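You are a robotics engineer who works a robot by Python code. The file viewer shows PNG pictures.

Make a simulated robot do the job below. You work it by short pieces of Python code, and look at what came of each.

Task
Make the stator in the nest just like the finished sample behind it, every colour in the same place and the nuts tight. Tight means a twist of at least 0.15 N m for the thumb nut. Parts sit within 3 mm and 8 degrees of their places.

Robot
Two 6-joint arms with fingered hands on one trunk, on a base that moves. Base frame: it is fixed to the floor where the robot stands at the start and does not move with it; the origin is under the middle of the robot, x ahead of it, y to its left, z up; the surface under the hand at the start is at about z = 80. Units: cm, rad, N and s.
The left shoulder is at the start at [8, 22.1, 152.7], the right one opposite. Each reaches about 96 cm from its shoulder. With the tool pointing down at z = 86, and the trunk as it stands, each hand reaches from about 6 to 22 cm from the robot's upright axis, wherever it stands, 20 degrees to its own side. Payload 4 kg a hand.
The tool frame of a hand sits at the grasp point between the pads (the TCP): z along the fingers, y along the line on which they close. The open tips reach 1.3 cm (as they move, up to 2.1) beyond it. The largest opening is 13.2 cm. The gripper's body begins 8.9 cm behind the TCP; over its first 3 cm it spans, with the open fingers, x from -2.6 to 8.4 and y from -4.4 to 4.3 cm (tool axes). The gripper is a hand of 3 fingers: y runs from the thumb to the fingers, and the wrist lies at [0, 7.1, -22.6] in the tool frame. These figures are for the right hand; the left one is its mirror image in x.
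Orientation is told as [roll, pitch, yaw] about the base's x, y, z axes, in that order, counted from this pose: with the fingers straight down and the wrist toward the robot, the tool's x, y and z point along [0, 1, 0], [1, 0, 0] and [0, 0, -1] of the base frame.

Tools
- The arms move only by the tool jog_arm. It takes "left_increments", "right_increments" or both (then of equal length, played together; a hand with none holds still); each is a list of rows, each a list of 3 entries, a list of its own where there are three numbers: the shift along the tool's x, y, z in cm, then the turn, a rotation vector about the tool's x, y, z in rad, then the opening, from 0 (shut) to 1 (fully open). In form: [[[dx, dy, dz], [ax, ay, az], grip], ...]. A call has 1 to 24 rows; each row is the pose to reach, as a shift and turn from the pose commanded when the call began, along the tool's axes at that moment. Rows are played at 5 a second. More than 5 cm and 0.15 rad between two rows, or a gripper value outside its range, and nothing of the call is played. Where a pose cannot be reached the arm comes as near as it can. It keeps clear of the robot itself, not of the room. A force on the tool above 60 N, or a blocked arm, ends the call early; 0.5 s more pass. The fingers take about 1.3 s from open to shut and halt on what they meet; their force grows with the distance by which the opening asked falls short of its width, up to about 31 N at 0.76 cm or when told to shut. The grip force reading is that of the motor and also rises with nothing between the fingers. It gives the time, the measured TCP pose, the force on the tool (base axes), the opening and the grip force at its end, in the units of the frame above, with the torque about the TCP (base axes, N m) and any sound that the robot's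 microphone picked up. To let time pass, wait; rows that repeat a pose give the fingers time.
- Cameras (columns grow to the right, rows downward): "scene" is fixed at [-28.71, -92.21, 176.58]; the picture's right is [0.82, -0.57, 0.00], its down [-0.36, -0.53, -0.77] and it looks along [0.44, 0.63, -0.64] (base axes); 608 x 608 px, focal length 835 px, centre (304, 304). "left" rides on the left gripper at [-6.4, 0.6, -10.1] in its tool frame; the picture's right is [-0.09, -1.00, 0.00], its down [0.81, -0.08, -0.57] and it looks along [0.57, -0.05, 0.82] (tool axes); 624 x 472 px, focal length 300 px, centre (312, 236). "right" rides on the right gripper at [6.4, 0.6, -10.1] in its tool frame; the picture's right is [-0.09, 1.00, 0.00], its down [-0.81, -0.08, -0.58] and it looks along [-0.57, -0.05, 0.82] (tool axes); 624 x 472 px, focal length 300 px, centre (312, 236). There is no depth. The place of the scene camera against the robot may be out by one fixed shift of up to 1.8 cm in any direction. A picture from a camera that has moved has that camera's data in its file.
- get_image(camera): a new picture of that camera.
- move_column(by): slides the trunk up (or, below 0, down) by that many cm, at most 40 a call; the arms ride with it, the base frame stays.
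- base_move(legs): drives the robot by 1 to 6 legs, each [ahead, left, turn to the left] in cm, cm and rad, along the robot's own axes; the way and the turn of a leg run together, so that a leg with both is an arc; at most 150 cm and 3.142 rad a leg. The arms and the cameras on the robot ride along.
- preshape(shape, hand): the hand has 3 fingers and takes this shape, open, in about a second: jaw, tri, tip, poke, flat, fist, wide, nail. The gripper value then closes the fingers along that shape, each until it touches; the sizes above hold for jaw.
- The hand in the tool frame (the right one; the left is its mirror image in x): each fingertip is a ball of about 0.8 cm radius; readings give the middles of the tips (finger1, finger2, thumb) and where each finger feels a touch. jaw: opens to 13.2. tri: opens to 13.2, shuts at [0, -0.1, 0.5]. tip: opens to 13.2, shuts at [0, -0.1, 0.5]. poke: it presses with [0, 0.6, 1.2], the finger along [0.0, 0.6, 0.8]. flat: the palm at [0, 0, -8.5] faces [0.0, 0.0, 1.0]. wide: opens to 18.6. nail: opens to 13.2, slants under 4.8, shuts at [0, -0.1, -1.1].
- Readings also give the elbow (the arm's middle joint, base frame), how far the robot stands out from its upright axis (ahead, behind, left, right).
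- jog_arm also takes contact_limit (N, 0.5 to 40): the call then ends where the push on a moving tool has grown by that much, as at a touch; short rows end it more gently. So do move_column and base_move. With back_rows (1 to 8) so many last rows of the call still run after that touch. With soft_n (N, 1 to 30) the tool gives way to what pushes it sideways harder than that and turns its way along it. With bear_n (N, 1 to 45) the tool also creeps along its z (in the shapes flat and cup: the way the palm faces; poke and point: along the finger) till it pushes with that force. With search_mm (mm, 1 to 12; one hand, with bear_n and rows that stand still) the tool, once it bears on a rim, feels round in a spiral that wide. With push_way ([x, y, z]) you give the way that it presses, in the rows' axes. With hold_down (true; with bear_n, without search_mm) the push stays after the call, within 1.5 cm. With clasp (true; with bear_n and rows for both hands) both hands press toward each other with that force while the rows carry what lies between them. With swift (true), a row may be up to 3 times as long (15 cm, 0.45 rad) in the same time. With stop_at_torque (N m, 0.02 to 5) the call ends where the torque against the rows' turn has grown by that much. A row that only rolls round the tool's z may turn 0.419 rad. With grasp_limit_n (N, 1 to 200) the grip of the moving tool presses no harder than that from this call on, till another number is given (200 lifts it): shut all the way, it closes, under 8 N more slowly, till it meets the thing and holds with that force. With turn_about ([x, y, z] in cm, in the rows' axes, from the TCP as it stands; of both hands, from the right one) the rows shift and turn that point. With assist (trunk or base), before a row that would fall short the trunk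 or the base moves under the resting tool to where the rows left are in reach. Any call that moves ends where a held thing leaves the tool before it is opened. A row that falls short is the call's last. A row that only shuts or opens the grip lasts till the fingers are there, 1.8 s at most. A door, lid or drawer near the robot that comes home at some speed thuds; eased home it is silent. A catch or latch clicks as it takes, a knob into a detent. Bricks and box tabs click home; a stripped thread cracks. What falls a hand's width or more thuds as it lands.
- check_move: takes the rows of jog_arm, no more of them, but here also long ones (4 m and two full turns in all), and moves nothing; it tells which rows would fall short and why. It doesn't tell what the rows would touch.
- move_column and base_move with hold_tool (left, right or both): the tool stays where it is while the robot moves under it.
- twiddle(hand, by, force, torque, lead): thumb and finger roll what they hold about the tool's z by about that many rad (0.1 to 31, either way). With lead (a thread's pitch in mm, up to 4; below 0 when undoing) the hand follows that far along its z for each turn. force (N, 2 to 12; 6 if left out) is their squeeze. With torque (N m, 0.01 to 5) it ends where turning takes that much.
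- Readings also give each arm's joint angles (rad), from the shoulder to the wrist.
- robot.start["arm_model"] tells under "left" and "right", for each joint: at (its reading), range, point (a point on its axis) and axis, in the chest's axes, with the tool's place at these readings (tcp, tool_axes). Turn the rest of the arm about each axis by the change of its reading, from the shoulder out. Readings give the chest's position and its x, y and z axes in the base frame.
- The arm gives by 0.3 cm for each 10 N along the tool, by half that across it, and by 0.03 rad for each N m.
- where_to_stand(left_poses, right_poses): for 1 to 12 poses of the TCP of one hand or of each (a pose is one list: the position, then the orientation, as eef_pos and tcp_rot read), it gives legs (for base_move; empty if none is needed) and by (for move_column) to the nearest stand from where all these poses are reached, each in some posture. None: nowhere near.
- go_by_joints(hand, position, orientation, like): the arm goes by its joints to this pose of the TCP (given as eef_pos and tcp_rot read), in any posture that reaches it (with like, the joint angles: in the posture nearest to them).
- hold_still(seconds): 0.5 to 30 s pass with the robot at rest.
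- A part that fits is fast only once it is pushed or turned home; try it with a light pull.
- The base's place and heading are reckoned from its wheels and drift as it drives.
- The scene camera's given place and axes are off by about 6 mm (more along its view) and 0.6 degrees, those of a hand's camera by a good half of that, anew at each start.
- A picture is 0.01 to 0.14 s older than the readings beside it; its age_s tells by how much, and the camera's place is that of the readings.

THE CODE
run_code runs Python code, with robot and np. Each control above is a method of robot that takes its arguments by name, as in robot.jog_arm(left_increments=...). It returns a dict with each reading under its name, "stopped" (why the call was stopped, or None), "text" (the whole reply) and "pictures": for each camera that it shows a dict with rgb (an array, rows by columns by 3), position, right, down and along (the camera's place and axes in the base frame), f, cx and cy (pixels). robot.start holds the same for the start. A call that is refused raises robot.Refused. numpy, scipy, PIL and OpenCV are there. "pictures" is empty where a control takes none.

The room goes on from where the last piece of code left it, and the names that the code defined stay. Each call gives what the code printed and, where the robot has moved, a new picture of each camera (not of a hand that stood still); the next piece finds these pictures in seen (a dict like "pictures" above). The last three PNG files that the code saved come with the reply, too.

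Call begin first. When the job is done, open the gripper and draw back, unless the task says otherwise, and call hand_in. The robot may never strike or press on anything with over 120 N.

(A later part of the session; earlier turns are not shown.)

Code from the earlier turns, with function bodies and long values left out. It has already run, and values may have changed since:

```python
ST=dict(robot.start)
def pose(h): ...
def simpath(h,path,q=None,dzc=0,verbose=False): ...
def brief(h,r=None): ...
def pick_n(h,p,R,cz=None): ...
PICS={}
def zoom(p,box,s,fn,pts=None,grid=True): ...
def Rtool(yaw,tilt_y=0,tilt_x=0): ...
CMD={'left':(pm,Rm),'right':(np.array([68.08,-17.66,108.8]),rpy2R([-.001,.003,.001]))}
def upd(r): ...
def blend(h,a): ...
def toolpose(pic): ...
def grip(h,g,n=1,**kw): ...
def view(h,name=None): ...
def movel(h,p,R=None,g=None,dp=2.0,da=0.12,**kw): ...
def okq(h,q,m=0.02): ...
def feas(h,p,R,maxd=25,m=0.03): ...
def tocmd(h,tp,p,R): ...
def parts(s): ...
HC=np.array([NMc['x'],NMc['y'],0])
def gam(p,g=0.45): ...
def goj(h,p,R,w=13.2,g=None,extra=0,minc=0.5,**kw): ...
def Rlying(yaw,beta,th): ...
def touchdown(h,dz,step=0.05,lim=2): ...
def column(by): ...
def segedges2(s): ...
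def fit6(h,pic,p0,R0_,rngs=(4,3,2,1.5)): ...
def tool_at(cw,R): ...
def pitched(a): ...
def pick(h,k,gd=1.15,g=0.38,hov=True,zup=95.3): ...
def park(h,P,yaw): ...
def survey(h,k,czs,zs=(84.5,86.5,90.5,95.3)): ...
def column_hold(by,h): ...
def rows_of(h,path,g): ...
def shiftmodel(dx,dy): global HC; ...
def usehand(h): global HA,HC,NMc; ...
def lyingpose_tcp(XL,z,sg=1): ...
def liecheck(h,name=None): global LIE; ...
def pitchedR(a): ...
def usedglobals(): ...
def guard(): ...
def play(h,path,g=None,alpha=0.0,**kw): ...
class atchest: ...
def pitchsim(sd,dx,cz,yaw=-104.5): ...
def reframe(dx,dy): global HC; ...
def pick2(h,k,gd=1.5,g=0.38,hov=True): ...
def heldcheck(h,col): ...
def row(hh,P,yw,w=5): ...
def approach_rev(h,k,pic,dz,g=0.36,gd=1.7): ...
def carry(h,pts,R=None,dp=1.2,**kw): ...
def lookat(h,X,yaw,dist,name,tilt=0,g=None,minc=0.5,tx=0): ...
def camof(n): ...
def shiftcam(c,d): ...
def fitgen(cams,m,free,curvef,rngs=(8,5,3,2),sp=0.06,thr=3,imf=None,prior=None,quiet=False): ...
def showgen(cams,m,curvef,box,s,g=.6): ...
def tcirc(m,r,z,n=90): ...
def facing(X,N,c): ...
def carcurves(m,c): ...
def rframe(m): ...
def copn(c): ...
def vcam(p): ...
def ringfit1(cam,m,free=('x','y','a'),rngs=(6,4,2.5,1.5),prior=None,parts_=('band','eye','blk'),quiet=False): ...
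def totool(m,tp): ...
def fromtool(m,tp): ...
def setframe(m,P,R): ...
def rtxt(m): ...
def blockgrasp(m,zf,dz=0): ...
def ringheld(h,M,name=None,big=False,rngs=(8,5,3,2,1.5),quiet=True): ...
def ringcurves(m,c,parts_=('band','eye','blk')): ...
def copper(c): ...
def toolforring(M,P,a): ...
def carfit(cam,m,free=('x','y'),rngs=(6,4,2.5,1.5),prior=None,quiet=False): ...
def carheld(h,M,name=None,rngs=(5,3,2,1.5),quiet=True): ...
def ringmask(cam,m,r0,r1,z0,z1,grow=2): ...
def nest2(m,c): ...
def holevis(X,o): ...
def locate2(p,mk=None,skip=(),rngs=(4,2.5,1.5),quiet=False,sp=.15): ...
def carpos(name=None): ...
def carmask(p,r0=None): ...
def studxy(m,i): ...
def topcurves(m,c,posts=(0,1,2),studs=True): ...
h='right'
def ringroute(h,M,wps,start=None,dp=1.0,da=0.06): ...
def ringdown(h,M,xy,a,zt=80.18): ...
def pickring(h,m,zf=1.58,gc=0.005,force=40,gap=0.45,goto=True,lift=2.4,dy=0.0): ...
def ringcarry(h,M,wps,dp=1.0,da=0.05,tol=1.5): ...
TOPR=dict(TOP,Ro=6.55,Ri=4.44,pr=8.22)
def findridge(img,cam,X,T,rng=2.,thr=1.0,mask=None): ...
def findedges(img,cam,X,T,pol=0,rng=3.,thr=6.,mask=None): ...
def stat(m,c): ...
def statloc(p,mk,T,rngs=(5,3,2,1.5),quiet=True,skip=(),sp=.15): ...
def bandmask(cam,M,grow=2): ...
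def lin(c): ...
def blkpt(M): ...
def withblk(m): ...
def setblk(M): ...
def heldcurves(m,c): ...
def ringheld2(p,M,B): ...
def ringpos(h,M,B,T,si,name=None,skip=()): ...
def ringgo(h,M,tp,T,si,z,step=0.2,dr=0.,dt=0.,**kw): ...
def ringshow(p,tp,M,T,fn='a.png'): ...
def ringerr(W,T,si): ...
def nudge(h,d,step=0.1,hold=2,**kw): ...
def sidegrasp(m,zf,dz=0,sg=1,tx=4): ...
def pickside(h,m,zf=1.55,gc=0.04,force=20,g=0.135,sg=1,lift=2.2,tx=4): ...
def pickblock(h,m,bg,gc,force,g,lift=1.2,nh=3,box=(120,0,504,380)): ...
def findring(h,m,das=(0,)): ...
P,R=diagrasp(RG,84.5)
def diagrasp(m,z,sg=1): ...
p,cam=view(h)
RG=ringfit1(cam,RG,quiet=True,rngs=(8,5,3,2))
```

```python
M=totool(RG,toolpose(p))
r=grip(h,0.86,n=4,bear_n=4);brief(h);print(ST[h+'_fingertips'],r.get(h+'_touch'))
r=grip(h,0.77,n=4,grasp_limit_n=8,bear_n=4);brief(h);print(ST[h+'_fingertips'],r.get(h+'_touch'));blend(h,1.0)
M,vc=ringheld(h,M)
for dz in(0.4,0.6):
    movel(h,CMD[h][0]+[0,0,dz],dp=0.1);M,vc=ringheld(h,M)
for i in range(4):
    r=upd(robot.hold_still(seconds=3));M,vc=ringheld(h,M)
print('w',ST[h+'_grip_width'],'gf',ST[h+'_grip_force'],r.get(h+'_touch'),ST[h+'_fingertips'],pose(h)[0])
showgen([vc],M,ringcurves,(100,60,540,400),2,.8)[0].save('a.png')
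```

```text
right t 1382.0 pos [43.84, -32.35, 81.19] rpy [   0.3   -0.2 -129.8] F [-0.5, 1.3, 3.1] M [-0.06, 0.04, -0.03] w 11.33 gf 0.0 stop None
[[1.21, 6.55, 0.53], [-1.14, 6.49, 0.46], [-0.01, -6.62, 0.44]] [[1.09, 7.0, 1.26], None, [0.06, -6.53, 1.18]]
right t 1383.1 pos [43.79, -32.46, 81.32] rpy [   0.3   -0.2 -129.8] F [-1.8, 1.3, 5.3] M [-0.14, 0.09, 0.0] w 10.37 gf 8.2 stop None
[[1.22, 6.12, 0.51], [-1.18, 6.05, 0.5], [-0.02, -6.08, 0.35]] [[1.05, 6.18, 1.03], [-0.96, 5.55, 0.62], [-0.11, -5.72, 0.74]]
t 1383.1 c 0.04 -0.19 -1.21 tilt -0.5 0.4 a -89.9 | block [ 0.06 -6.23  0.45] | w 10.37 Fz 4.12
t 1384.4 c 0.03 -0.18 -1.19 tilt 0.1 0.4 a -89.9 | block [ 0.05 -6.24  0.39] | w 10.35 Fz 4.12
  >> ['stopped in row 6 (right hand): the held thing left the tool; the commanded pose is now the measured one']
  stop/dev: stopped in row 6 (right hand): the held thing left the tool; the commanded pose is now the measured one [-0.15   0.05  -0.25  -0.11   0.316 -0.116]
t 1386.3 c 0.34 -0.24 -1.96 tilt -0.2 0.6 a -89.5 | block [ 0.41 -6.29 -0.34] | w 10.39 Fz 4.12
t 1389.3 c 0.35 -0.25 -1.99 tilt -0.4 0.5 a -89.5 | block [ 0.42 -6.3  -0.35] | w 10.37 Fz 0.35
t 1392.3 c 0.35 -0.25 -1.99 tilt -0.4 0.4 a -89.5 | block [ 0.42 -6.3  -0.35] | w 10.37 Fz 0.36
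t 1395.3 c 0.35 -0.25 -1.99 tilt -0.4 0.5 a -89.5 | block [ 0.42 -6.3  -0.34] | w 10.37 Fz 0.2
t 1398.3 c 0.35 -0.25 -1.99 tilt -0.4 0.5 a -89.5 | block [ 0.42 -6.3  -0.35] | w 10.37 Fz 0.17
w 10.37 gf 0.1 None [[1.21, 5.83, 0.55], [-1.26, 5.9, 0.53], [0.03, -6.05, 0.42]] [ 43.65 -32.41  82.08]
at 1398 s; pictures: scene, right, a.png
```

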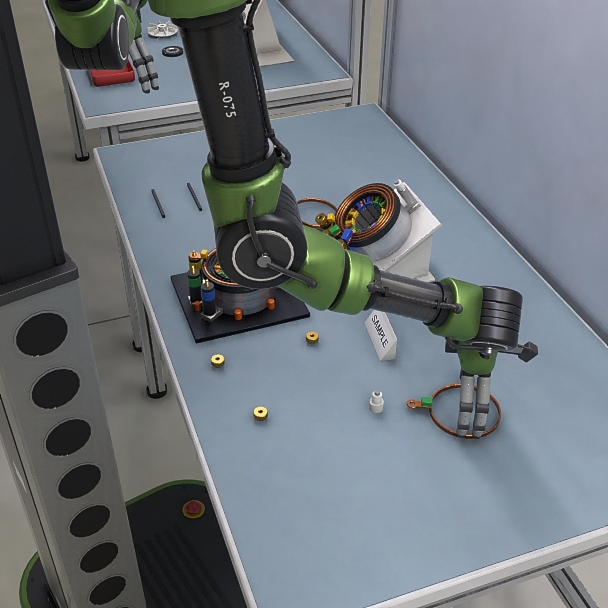

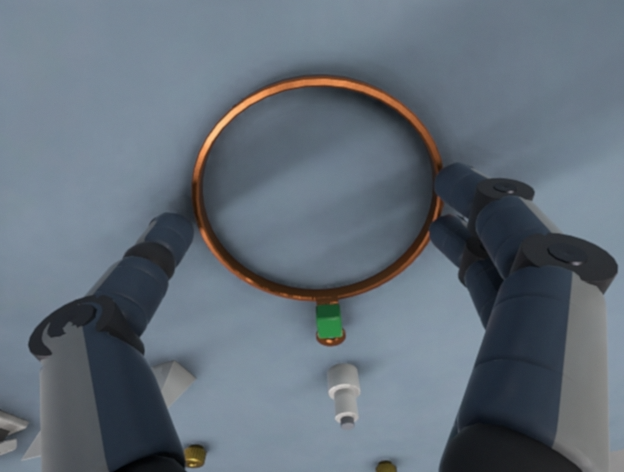

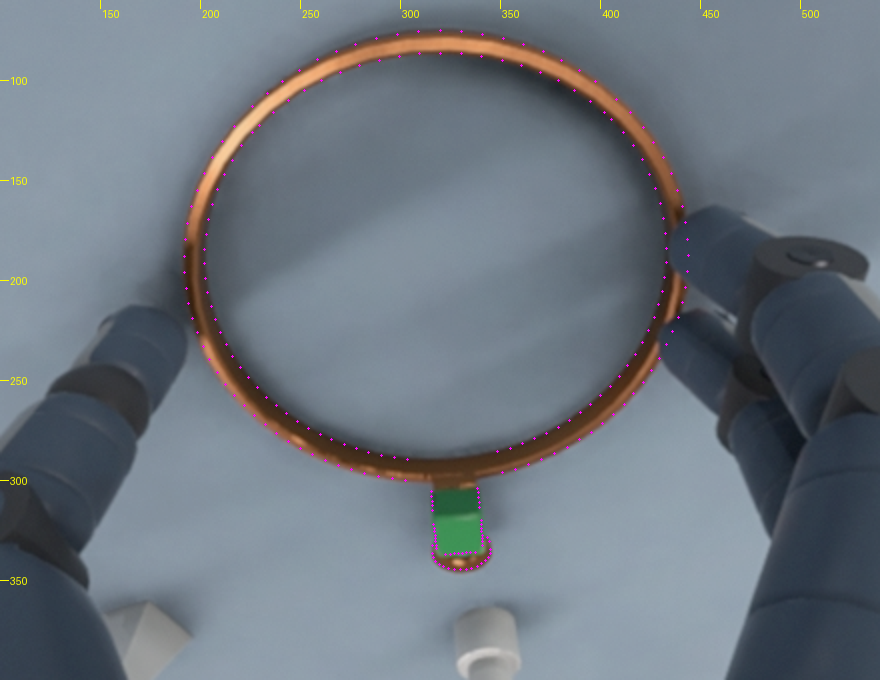

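```python
r=movel(h,CMD[h][0]+[0,0,0.6],dp=0.3);grip(h,0.92);r=movel(h,CMD[h][0]+[0,0,2.5],dp=0.8)
p,cam=view(h);RG=ringfit1(cam,RG,quiet=True,rngs=(12,8,5,3,2));print(rtxt(RG))
print([k for k in PICS])
```

```text
c 43.29 -32.45 80.18 tilt 0.0 0.0 a 140.6
['samp1', 'n1', 'tmp', 'z0', 'z1', 'z2', 'z3', 'z4', 'z5', 'z6', 'z7', 'v0', 'v1', 'v2', 'v3', 'v4', 'v5', 'v6', 'v7', 'tri_0.2', 'tri_0.05', 'tip_0.2', 'tip_0.05', 'nail_0.2', 'nail_0.05', 'jaw_0.35', 'jaw_0.2', 's0', 's1', 'l0', 'r0', 'b2_hover', 'b2_near', 'b2_grip', 'b2_grip2', 'b2_over', 'b3_hover', 'b3_near', 'b3_grip', 'g3_hover', 'g3_near', 'g3_grip', 'b1_hover', 'b1_near', 'b1_grip', 'b1_over', 'b4_hover', 'b4_near', 'b4_grip', 'g2_hover', 'g2_near', 'g2_grip', 'fall0', 'fall1', 'rel0', 'fall2', 'fall3', 'fall4', 'fall5', 'fall6', 'fall7', 'fall8', 'fall9', 'fall10', 'fall11', 'g1_hover', 'g1_near', 'g1_grip', 'y4_hover', 'y4_near', 'y4_grip', 'w0', 'w1', 'r1', 'r2', 'r3', 'r4', 'r5', 'r6', 'r7', 'r8', 'r9', 'y2_hover', 'y2_near', 'y2_grip', 'y3_hover', 'y3_near', 'y3_grip', 'yf0', 'yf1', 'y1_hover', 'y1_near', 'y1_grip', 'g4_near', 'g4_grip', 'car0', 'car1', 'car2', 'car3', 'sA', 'bl0', 'bl1', 'bl2', 'bl3', 'ye0', 'ye1', 'ye2', 'ye3', 'ye4', 'ye5', 'ye6', 'ye7', 'nc_r0', 'nc0', 'nc1', 'nc2', 'nc3', 'nc5', 'yh0', 'ydone', 'ydone2', 'gr0', 'gr1', 'gr2']
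at 1401 s; pictures: scene, right
```

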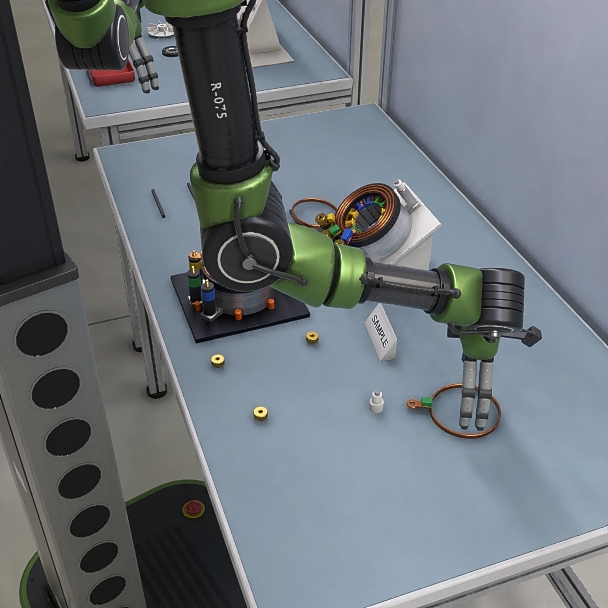

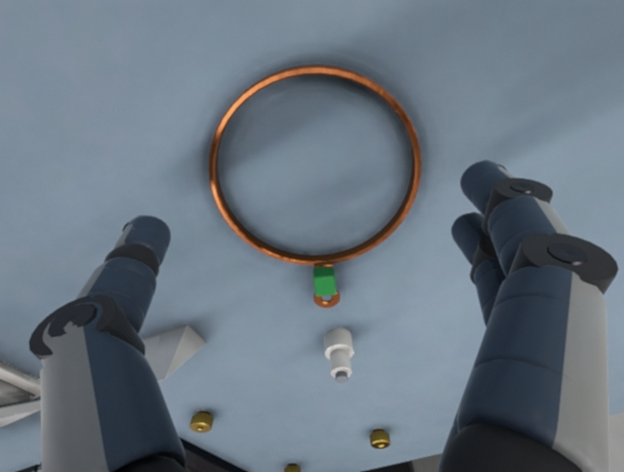

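```python
r=movel(h,CMD[h][0]+[0,0,4],g=0.4,dp=1.5)
bgr=lambda m,dz:blockgrasp(m,1.55,dz)
P,R=bgr(RG,7);R=feas(h,P,R);goj(h,P,R,g=0.4,w=5.3,extra=1)
M,RG=pickblock(h,RG,bgr,0.07,11,0.131,lift=1.0,nh=4,box=(10,40,400,340))
```

```text
[[1.2, 1.66, 0.49], [-1.18, 1.72, 0.57], [-0.02, -1.69, 0.31]]
c 43.40 -32.67 80.18 tilt 0.0 0.0 a 140.5
c 43.25 -32.53 80.18 tilt 0.0 0.0 a 141.2
  err tool [-0.02  0.11  0.32]
  err tool [ 0.11  0.07 -0.04]
  err tool [ 0.06  0.07 -0.02]
  err tool [ 0.06 -0.01 -0.  ]
  err tool [0.03 0.05 0.03]
right t 1420.8 pos [38.55, -28.93, 82.21] rpy [  0.1   0.  140.9] F [0.8, -0.1, 1.1] M [0.02, 0.01, 0.0] w 1.85 gf 0.0 stop None
w 1.26 gf 10.8 [[0.68, 1.03, 0.39], [-0.6, 0.97, 0.5], [0.01, -0.66, 0.25]] [[1.09, 1.15, 0.43], [-1.21, 1.24, 0.48], [0.01, -1.26, 0.22]]
t 1422.0 c -5.97 -0.28 -1.77 tilt 0.2 2.1 a 2.6 | block [ 0.14 -0.01 -0.4 ] | w 1.26 Fz 1.3
t 1423.4 c -5.97 -0.28 -1.84 tilt 0.1 1.6 a 2.5 | block [ 0.13 -0.02 -0.41] | w 1.26 Fz 1.3
t 1424.9 c -5.97 -0.28 -1.85 tilt 0.1 1.6 a 2.5 | block [ 0.13 -0.02 -0.42] | w 1.26 Fz 1.3
t 1427.9 c -5.97 -0.29 -1.86 tilt 0.2 1.6 a 2.5 | block [ 0.13 -0.03 -0.42] | w 1.26 Fz -0.99
    gf 10.4 [[0.73, 1.02, 0.39], [-0.56, 1.0, 0.5], [0.02, -0.77, 0.38]] [[1.09, 1.15, 0.43], [-1.21, 1.24, 0.48], [0.01, -1.26, 0.22]]
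t 1430.9 c -5.95 -0.27 -2.12 tilt 0.5 -0.8 a 2.4 | block [ 0.08 -0.03 -0.43] | w 1.26 Fz -0.98
    gf 11.2 [[0.75, 0.87, 0.37], [-0.6, 0.92, 0.41], [-0.03, -0.68, 0.32]] [[1.21, 1.03, 0.39], [-1.27, 1.2, 0.39], [0.03, -1.39, 0.44]]
t 1433.9 c -5.93 -0.26 -2.00 tilt 0.6 0.5 a 2.4 | block [ 0.13 -0.03 -0.45] | w 1.14 Fz -0.98
    gf 8.9 [[0.66, 1.03, 0.5], [-0.6, 1.01, 0.58], [0.0, -0.7, 0.34]] [[1.16, 1.14, 0.43], [-1.18, 1.35, 0.54], [0.05, -1.27, 0.37]]
t 1436.9 c -5.93 -0.26 -2.00 tilt 0.7 0.5 a 2.5 | block [ 0.14 -0.02 -0.45] | w 1.14 Fz -0.84
    gf 9.3 [[0.71, 1.01, 0.53], [-0.59, 0.96, 0.56], [-0.06, -0.69, 0.41]] [[1.16, 1.14, 0.43], [-1.18, 1.35, 0.54], [0.05, -1.27, 0.37]]
at 1437 s; pictures: scene, right, b.png, a.png
```

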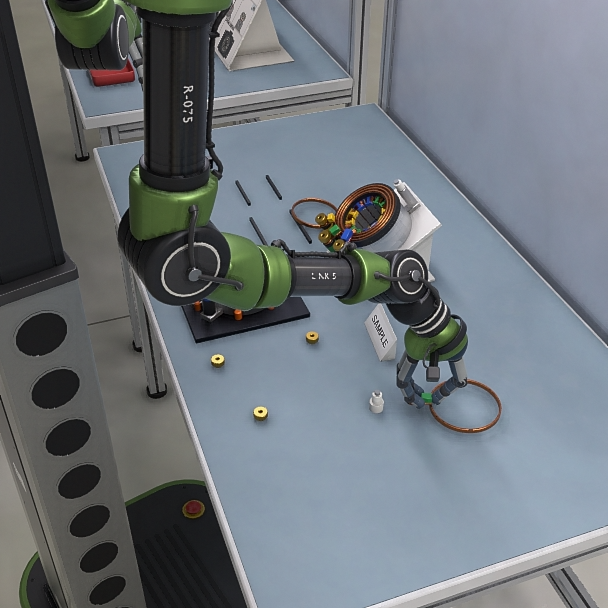

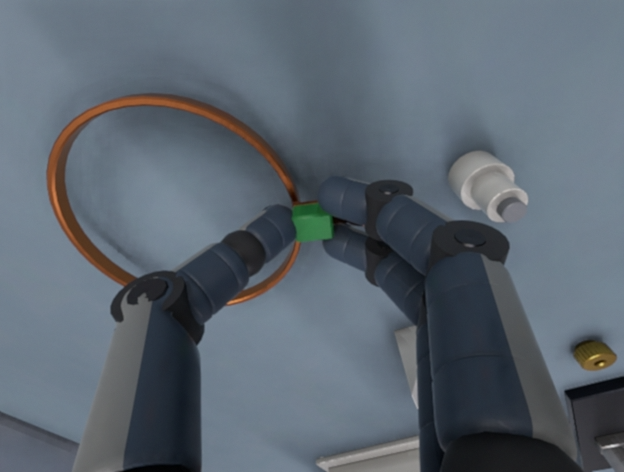

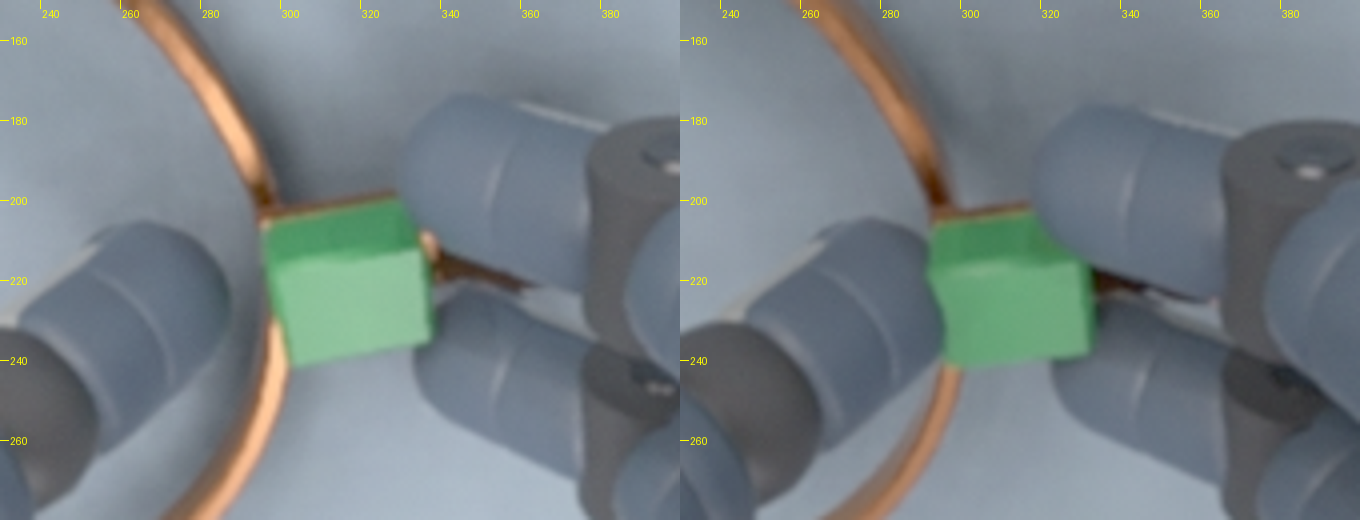

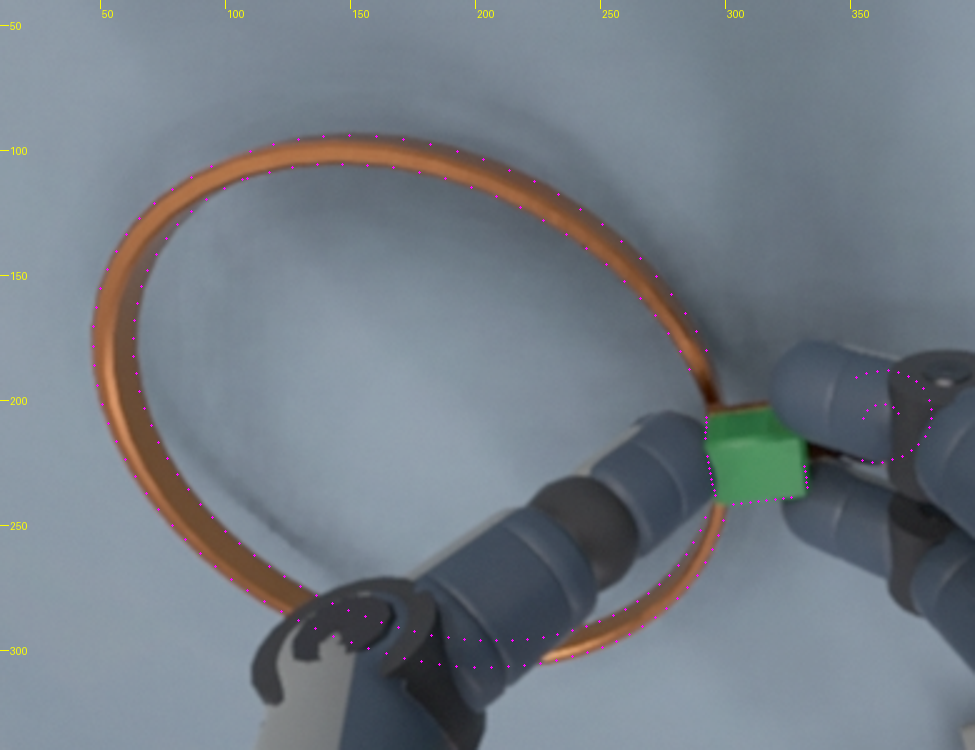

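```python
for i in range(6):
    r=upd(robot.hold_still(seconds=3));M,vc=ringheld(h,M);print('    gf',ST[h+'_grip_force'],r.get(h+'_touch'),ST[h+'_fingertips'])
zoom(gam(vc,.6),(230,150,400,280),5,'a.png')
```

```text
t 1439.9 c -5.93 -0.26 -2.00 tilt 0.7 0.5 a 2.4 | block [ 0.14 -0.02 -0.45] | w 1.14 Fz -0.78
    gf 9.4 [[0.71, 1.04, 0.44], [-0.59, 0.98, 0.45], [0.05, -0.65, 0.44]] [[1.16, 1.14, 0.43], [-1.18, 1.35, 0.54], [0.05, -1.27, 0.37]]
t 1442.9 c -5.93 -0.26 -2.00 tilt 0.7 0.5 a 2.5 | block [ 0.14 -0.02 -0.45] | w 1.14 Fz -0.97
    gf 9.8 [[0.69, 1.0, 0.48], [-0.58, 0.99, 0.52], [0.01, -0.67, 0.39]] [[1.16, 1.14, 0.43], [-1.18, 1.35, 0.54], [0.05, -1.27, 0.37]]
t 1445.9 c -5.93 -0.26 -2.00 tilt 0.7 0.5 a 2.4 | block [ 0.14 -0.02 -0.45] | w 1.14 Fz -0.88
    gf 9.6 [[0.73, 0.93, 0.48], [-0.76, 1.04, 0.47], [0.01, -0.68, 0.39]] [[1.16, 1.14, 0.43], [-1.18, 1.35, 0.54], [0.05, -1.27, 0.37]]
t 1448.9 c -5.93 -0.26 -2.00 tilt 0.7 0.5 a 2.4 | block [ 0.14 -0.02 -0.45] | w 1.14 Fz -0.79
    gf 9.3 [[0.73, 1.01, 0.5], [-0.64, 0.94, 0.51], [-0.05, -0.73, 0.44]] [[1.16, 1.14, 0.43], [-1.18, 1.35, 0.54], [0.05, -1.27, 0.37]]
t 1451.9 c -5.93 -0.26 -2.00 tilt 0.7 0.5 a 2.4 | block [ 0.14 -0.02 -0.45] | w 1.14 Fz -0.76
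    gf 9.1 [[0.74, 0.98, 0.47], [-0.62, 1.02, 0.54], [0.0, -0.71, 0.42]] [[1.16, 1.14, 0.43], [-1.18, 1.35, 0.54], [0.05, -1.27, 0.37]]
t 1454.9 c -5.93 -0.26 -2.00 tilt 0.7 0.5 a 2.4 | block [ 0.14 -0.02 -0.44] | w 1.14 Fz -0.86
    gf 9.0 [[0.74, 1.06, 0.58], [-0.61, 1.0, 0.46], [-0.05, -0.67, 0.39]] [[1.16, 1.14, 0.43], [-1.18, 1.35, 0.54], [0.05, -1.27, 0.37]]
at 1455 s; pictures: scene, a.png
```

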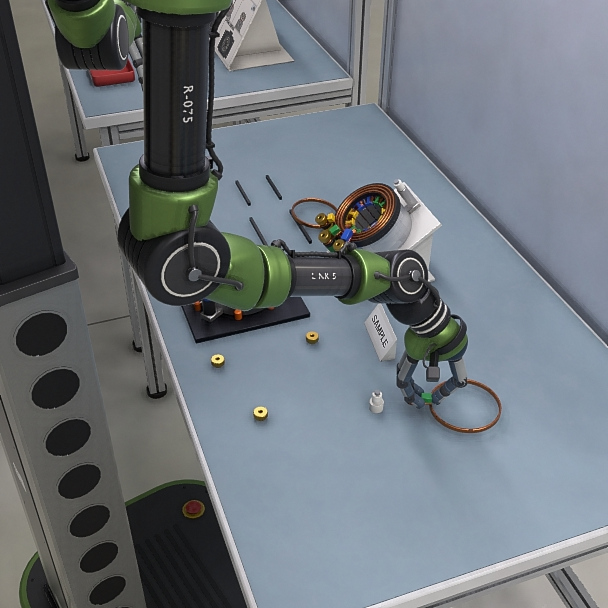

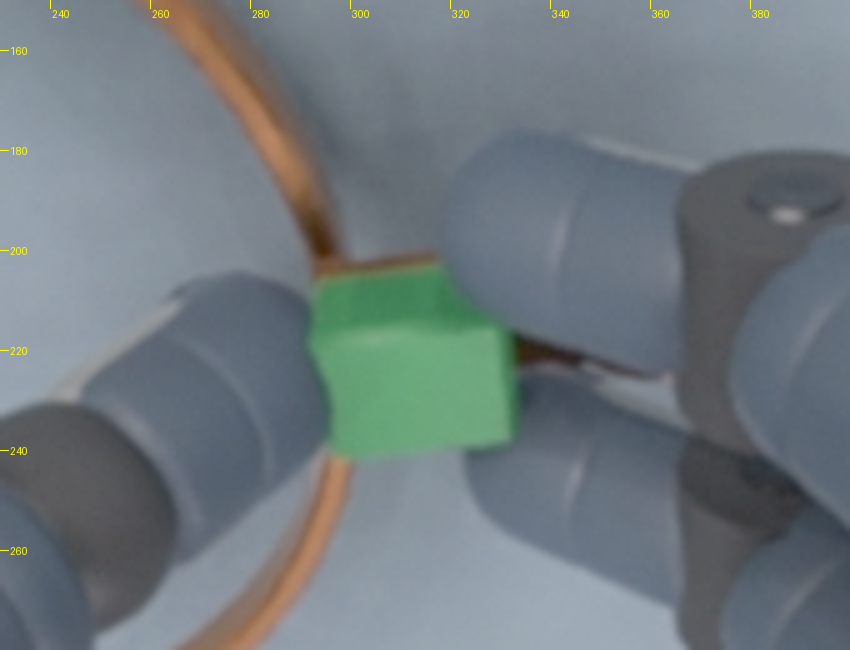

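```python
W=fromtool(M,toolpose(view(h)[0]));print(rtxt(W))
print(TOPR, np.degrees(np.arctan2(*(studxy(TOPR,0)-HC-[TOPR['cx'],TOPR['cy'],0])[1::-1])))
wps=[(43.3,-32.5,86.5,143),(38,-20,86.5,150),(35,-10,86.5,158),(35,-9,90.5,160),(28.9,11.24,90.5,165.5)]
path=ringroute(h,M,wps);ok,i,qs=simpath(h,path);print(ok,i,len(path));print(np.array(qs)[::6].round(2))
```

```text
c 43.24 -32.45 81.21 tilt -0.8 0.1 a 143.4
{'x': np.float64(28.888106426787854), 'y': np.float64(11.116249112622976), 'z': 86.25, 'Ro': 6.55, 'Ri': 4.44, 'H': np.float64(1.4980144195354475), 'hb': 0.57, 'a': 0.0, 'rx': np.float64(-0.001042940503691921), 'ry': np.float64(-0.0066684453296304656), 'cx': np.float64(0.011213283926344323), 'cy': np.float64(0.02602039632482916), 'px': 0.0, 'py': 0.0, 'pa': np.float64(0.0016080924896122422), 'pd': np.float64(0.5768170356402124), 'pr': 8.22, 'pz': np.float64(87.94774068608093), 'pR': np.float64(1.0752585483280102), 'sr': np.float64(0.2762369978604226), 'w1': 5.1, 'w2': 5.7} 165.76404234121088
True 56 56
[[ 0.08 -0.26  1.49 -0.57 -0.72 -2.21]
 [ 0.06 -0.31  1.68 -0.5  -0.84 -2.29]
 [-0.14 -0.37  1.72 -0.59 -0.9  -2.11]
 [-0.39 -0.41  1.75 -0.66 -1.   -1.91]
 [-0.65 -0.4   1.74 -0.69 -1.11 -1.76]
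 [-0.85 -0.37  1.74 -0.7  -1.22 -1.68]
 [-0.94 -0.35  1.83 -0.68 -1.33 -1.71]
 [-1.11 -0.26  1.76 -0.69 -1.43 -1.61]
 [-1.23 -0.15  1.66 -0.69 -1.51 -1.54]
 [-1.33 -0.02  1.53 -0.69 -1.55 -1.48]]
at 1455 s; pictures: none, as the robot has not moved
```

```python
print(HC)
M=ringcarry(h,M,[(43.2,-32.4,83,143.4)],dp=0.4)
M=ringcarry(h,M,[(43.2,-32.4,86.3,143.4)],dp=0.6)
M=ringcarry(h,M,[(38,-20,86.3,150)])
M=ringcarry(h,M,[(35,-10,86.3,158),(34.5,-6,90.3,160)])
M=ringcarry(h,M,[(28.9,11.24,90.3,165.7)])
B=(lambda q:np.array([q['bx'],q['by'],q['bz']]))(setblk(M))
M,p,tp,W=ringpos(h,M,B,TOPR,0);ringshow(p,tp,M,TOPR)
```

```text
[28.898 11.243  0.   ]
t 1456.3 c -5.93 -0.25 -2.01 tilt 0.5 0.6 a 2.2 | block [ 0.14 -0.03 -0.47] | w 1.14 Fz -0.86
t 1458.0 c -5.94 -0.26 -2.01 tilt 0.3 0.6 a 2.2 | block [ 0.14 -0.04 -0.47] | w 1.14 Fz -0.86
t 1461.3 c -5.92 -0.27 -2.03 tilt 0.3 0.5 a 2.2 | block [ 0.15 -0.05 -0.48] | w 1.14 Fz -0.86
t 1464.9 c -5.87 -0.27 -1.95 tilt 0.0 -0.5 a 3.3 | block [ 0.17  0.08 -0.3 ] | w 1.14 Fz -0.86
t 1469.0 c -5.87 -0.31 -2.01 tilt 0.5 -0.3 a 3.4 | block [ 0.17  0.03 -0.37] | w 1.14 Fz -0.86
held c -5.87 -0.28 -2.03 tilt 0.3 -0.5 a 3.1 | ring rad 0.083 tan 0.030 z 90.38 tilt r -0.3 t -0.2 | eye rad 0.089 tan 0.015 | seen-cmd [-0.07  0.    0.17] F [-0.3, 0.1, -1.0]
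at 1469 s; pictures: scene, right, a.png
```

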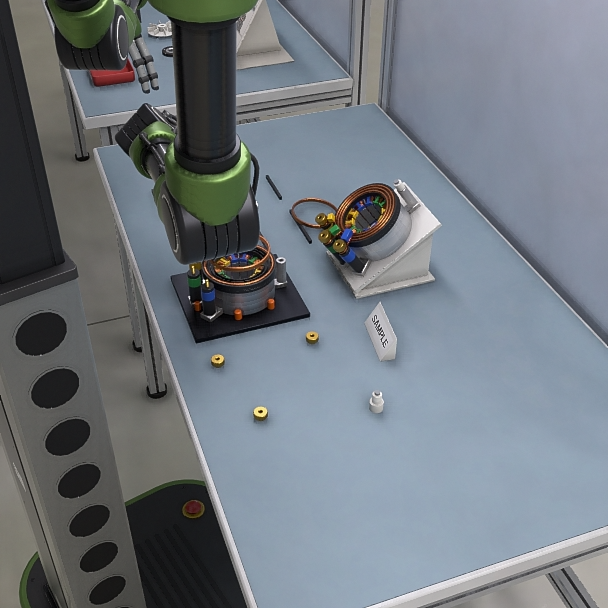

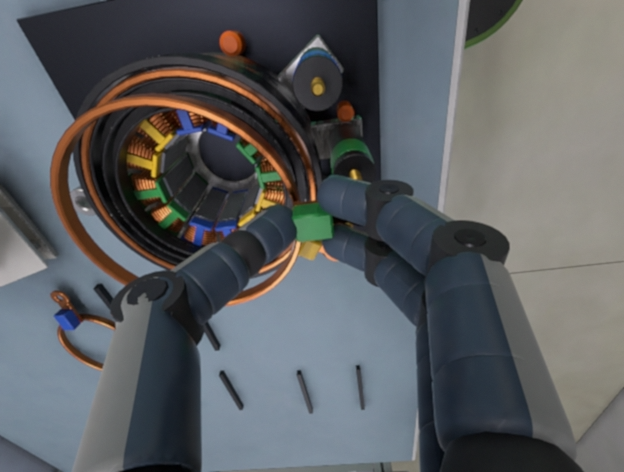

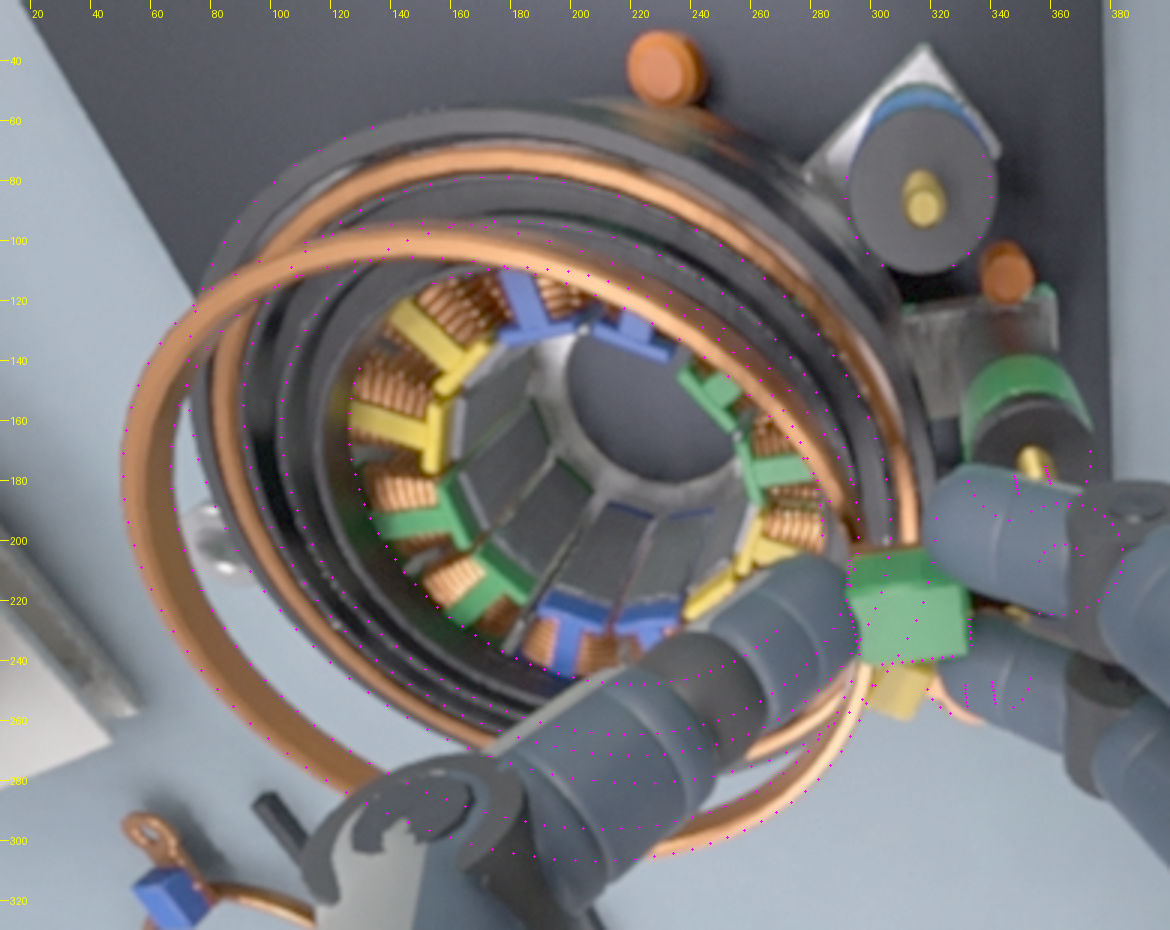

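```python
M0=dict(M,x=-5.92,y=-0.27,z=-2.03,rx=np.radians(.3),ry=np.radians(.5),a=np.radians(2.2))
B=(lambda q:np.array([q['bx'],q['by'],q['bz']]))(setblk(M0));print(B)
M,p,tp,W=ringpos(h,M,B,TOPR,0)
r=ringgo(h,M,tp,TOPR,0,89.2,step=0.25);M,p,tp,W=ringpos(h,M,B,TOPR,0)
r=ringgo(h,M,tp,TOPR,0,88.6,step=0.15,contact_limit=2);M,p,tp,W=ringpos(h,M,B,TOPR,0);ringshow(p,tp,M,TOPR)
```

```text
[ 0.149 -0.046 -0.482]
held c -5.91 -0.31 -2.06 tilt -0.2 0.2 a 2.4 | ring rad 0.029 tan 0.006 z 90.33 tilt r 0.5 t 0.2 | eye rad 0.046 tan -0.097 | seen-cmd [-0.06  0.    0.15] F [-0.3, 0.1, -1.0]
held c -5.91 -0.31 -2.06 tilt -0.2 0.2 a 2.4 | ring rad -0.008 tan 0.018 z 89.15 tilt r 0.4 t 0.2 | eye rad 0.008 tan -0.020 | seen-cmd [-0.07  0.01  0.06] F [0.2, 0.6, -0.8]
held c -5.92 -0.31 -2.06 tilt -0.1 0.2 a 2.4 | ring rad -0.104 tan -0.038 z 88.55 tilt r -0.4 t -0.4 | eye rad -0.100 tan 0.007 | seen-cmd [ 0.04 -0.01  0.06] F [0.5, 0.7, -0.8]
at 1472 s; pictures: scene, right, a.png
```

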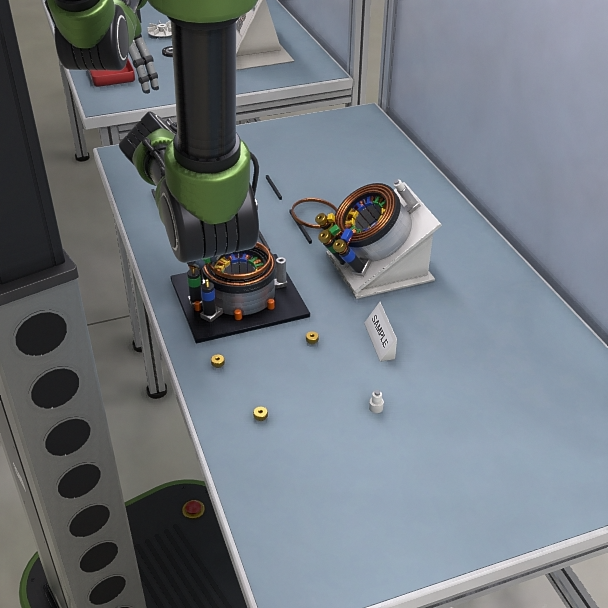

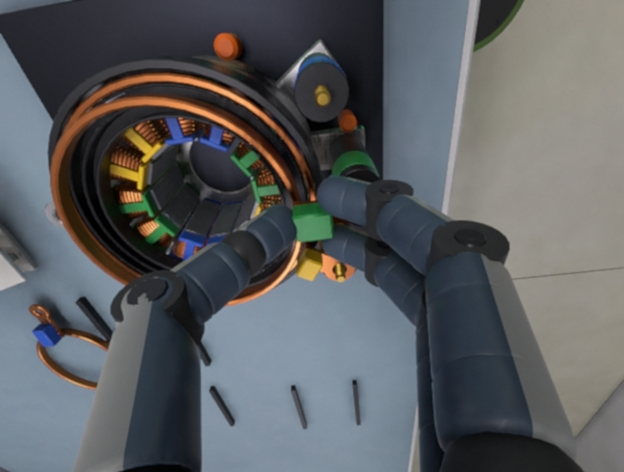

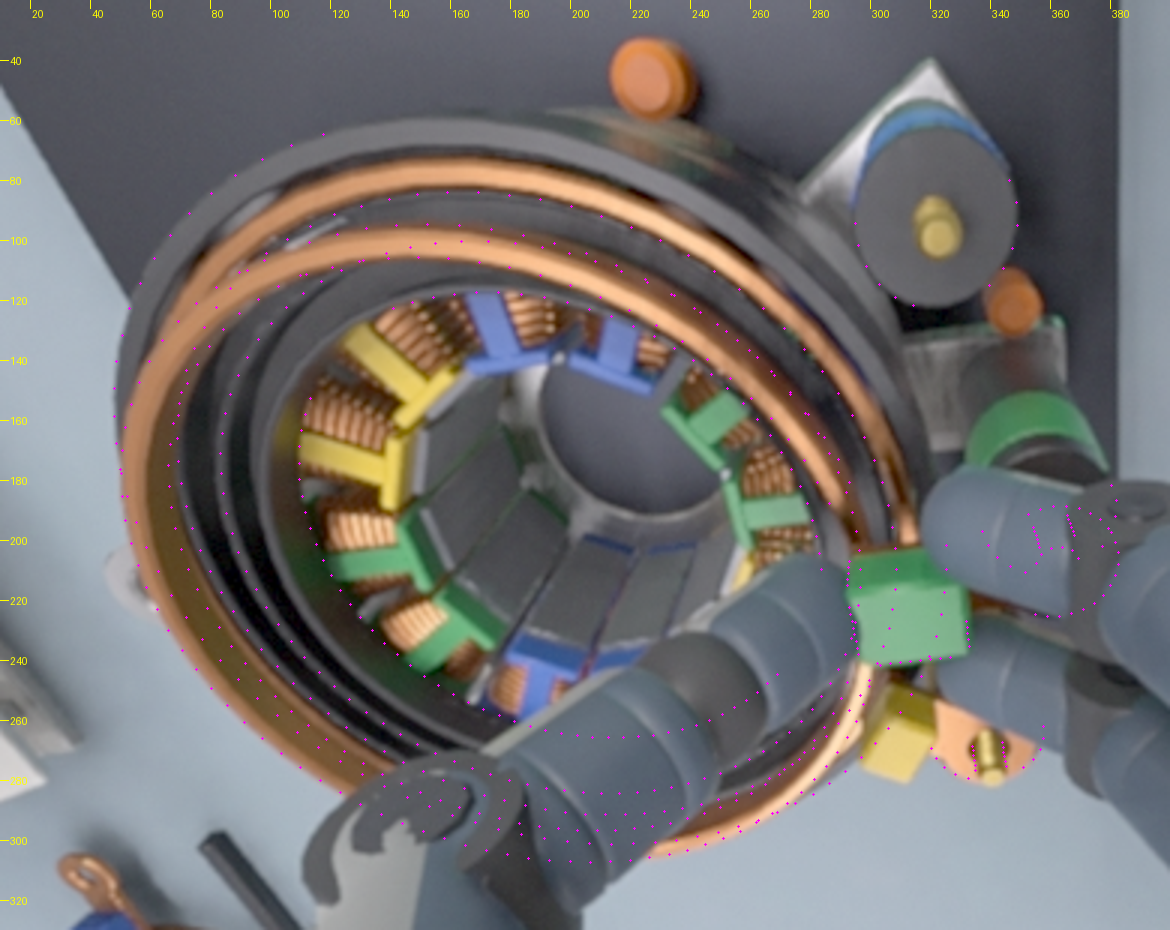

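```python
def ringdesc(h,M,B,T,si,zend,dz=0.25,tol=0.05,nmax=10,lim=1.5):
    for it in range(nmax):
        M,p,tp,W=ringpos(h,M,B,T,si);e,ee=ringerr(W,T,si);em=(e+ee)/2
        if W['z']<zend+0.03: break
        if np.linalg.norm(em)>tol: d=-0.7*em+[0,0,-0.02]
        else: d=-0.5*em+[0,0,-min(dz,W['z']-zend)]
        r=nudge(h,d,step=0.06,contact_limit=lim)
        if r['stopped']: M,p,tp,W=ringpos(h,M,B,T,si);break
    return M,p,tp,W
M,p,tp,W=ringdesc(h,M,B,TOPR,0,87.95,nmax=8);ringshow(p,tp,M,TOPR)
```

```text
held c -5.92 -0.31 -2.06 tilt -0.2 0.1 a 2.4 | ring rad -0.104 tan -0.043 z 88.55 tilt r -0.4 t -0.4 | eye rad -0.101 tan 0.004 | seen-cmd [ 0.05 -0.01  0.06] F [0.5, 0.7, -0.8]
held c -5.92 -0.31 -2.06 tilt -0.1 0.1 a 2.4 | ring rad -0.100 tan -0.051 z 88.57 tilt r -0.4 t -0.5 | eye rad -0.097 tan -0.003 | seen-cmd [0.11 0.   0.09] F [-1.3, -0.1, -1.7]
held c -5.92 -0.30 -2.06 tilt 0.0 0.2 a 2.4 | ring rad 0.014 tan -0.002 z 88.57 tilt r -0.4 t -0.5 | eye rad 0.017 tan 0.045 | seen-cmd [ 0.07 -0.02  0.12] F [-0.2, -0.2, -1.5]
held c -5.91 -0.30 -2.06 tilt 0.3 0.2 a 2.4 | ring rad 0.047 tan 0.041 z 88.36 tilt r -0.4 t -0.8 | eye rad 0.051 tan 0.083 | seen-cmd [ 0.02 -0.05  0.15] F [0.2, 0.0, -1.0]
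held c -5.91 -0.30 -2.06 tilt 0.2 0.2 a 2.4 | ring rad 0.100 tan -0.077 z 88.33 tilt r -0.4 t -0.7 | eye rad 0.103 tan -0.039 | seen-cmd [-0.05  0.04  0.14] F [-1.2, -0.1, -0.6]
held c -5.91 -0.30 -2.06 tilt 0.2 0.2 a 2.4 | ring rad 0.061 tan -0.096 z 88.36 tilt r -0.4 t -0.8 | eye rad 0.064 tan -0.059 | seen-cmd [-0.06  0.11  0.2 ] F [0.4, -0.4, -1.0]
held c -5.92 -0.30 -2.06 tilt 0.2 0.2 a 2.4 | ring rad -0.082 tan -0.090 z 88.27 tilt r -0.5 t -0.8 | eye rad -0.079 tan -0.051 | seen-cmd [0.04 0.13 0.12] F [0.9, -0.5, -1.1]
held c -5.92 -0.30 -2.06 tilt 0.2 0.2 a 2.4 | ring rad 0.020 tan 0.076 z 88.18 tilt r -0.4 t -0.8 | eye rad 0.024 tan 0.113 | seen-cmd [-0.03  0.03  0.05] F [1.0, -0.1, -0.7]
at 1481 s; pictures: scene, right, a.png
```

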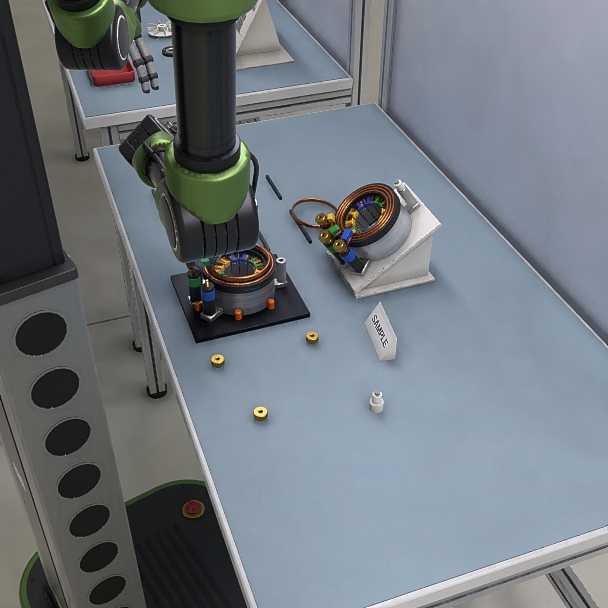

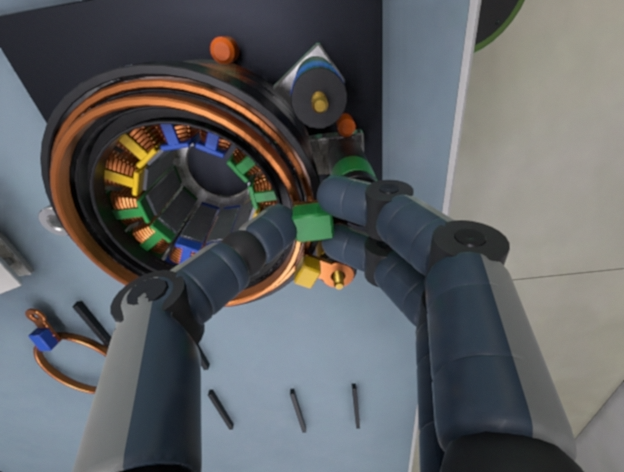

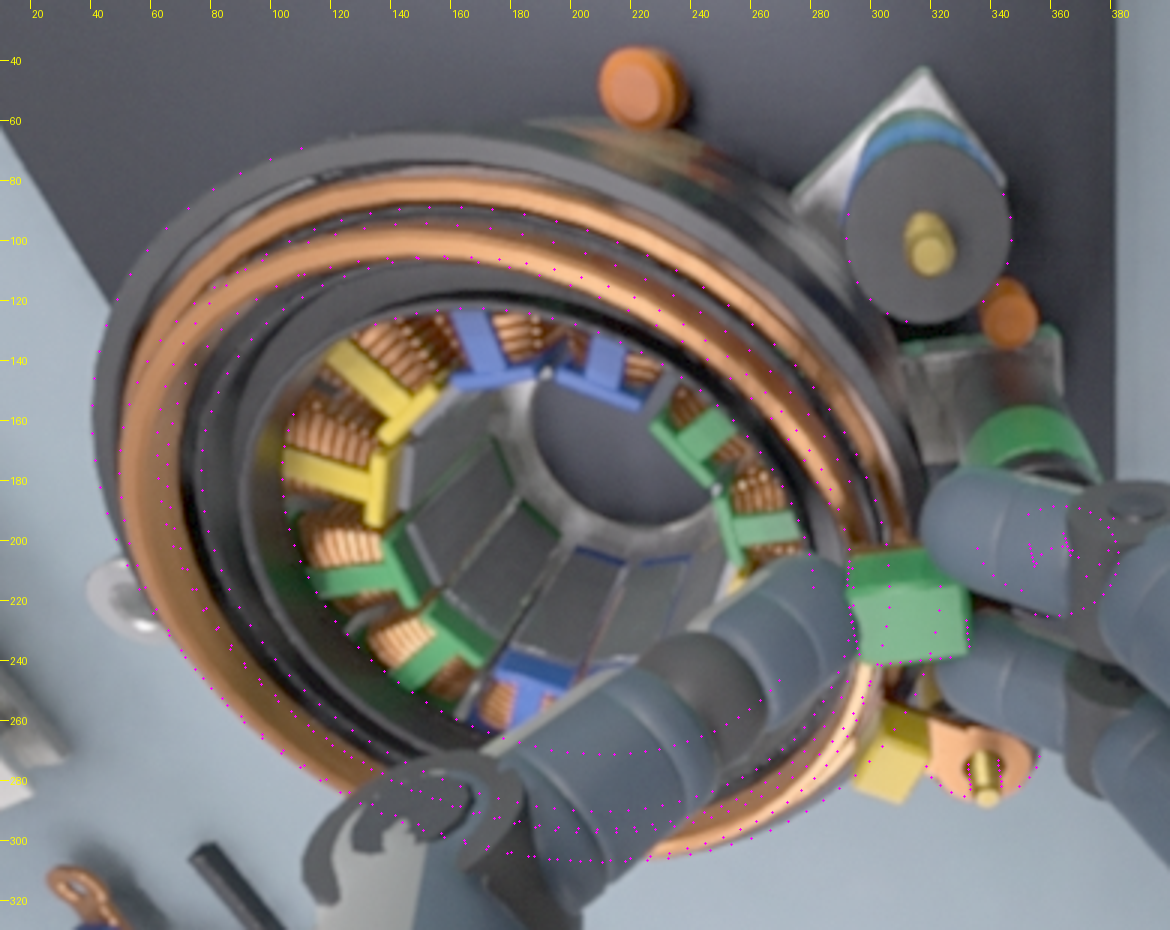

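```python
e,ee=ringerr(W,TOPR,0)
r=nudge(h,-0.35*(e+ee)/2+[0,0,-0.3],step=0.05,contact_limit=1.5);M,p,tp,W=ringpos(h,M,B,TOPR,0)
if not r['stopped']:
    e,ee=ringerr(W,TOPR,0);r=nudge(h,-0.3*(e+ee)/2+[0,0,-0.3],step=0.05,contact_limit=1.5);M,p,tp,W=ringpos(h,M,B,TOPR,0)
ringshow(p,tp,M,TOPR)
```

```text
held c -5.90 -0.26 -2.08 tilt 0.7 -0.0 a 2.1 | ring rad -0.073 tan 0.026 z 87.85 tilt r -0.7 t -1.1 | eye rad -0.073 tan 0.016 | seen-cmd [0.06 0.   0.07] F [-0.6, 0.2, -0.9]
held c -5.92 -0.32 -2.05 tilt -1.5 0.2 a 2.1 | ring rad -0.056 tan -0.021 z 87.64 tilt r -0.4 t 0.9 | eye rad -0.051 tan 0.013 | seen-cmd [ 0.03 -0.02  0.13] F [-0.2, 0.9, -0.6]
at 1485 s; pictures: scene, right, a.png
```

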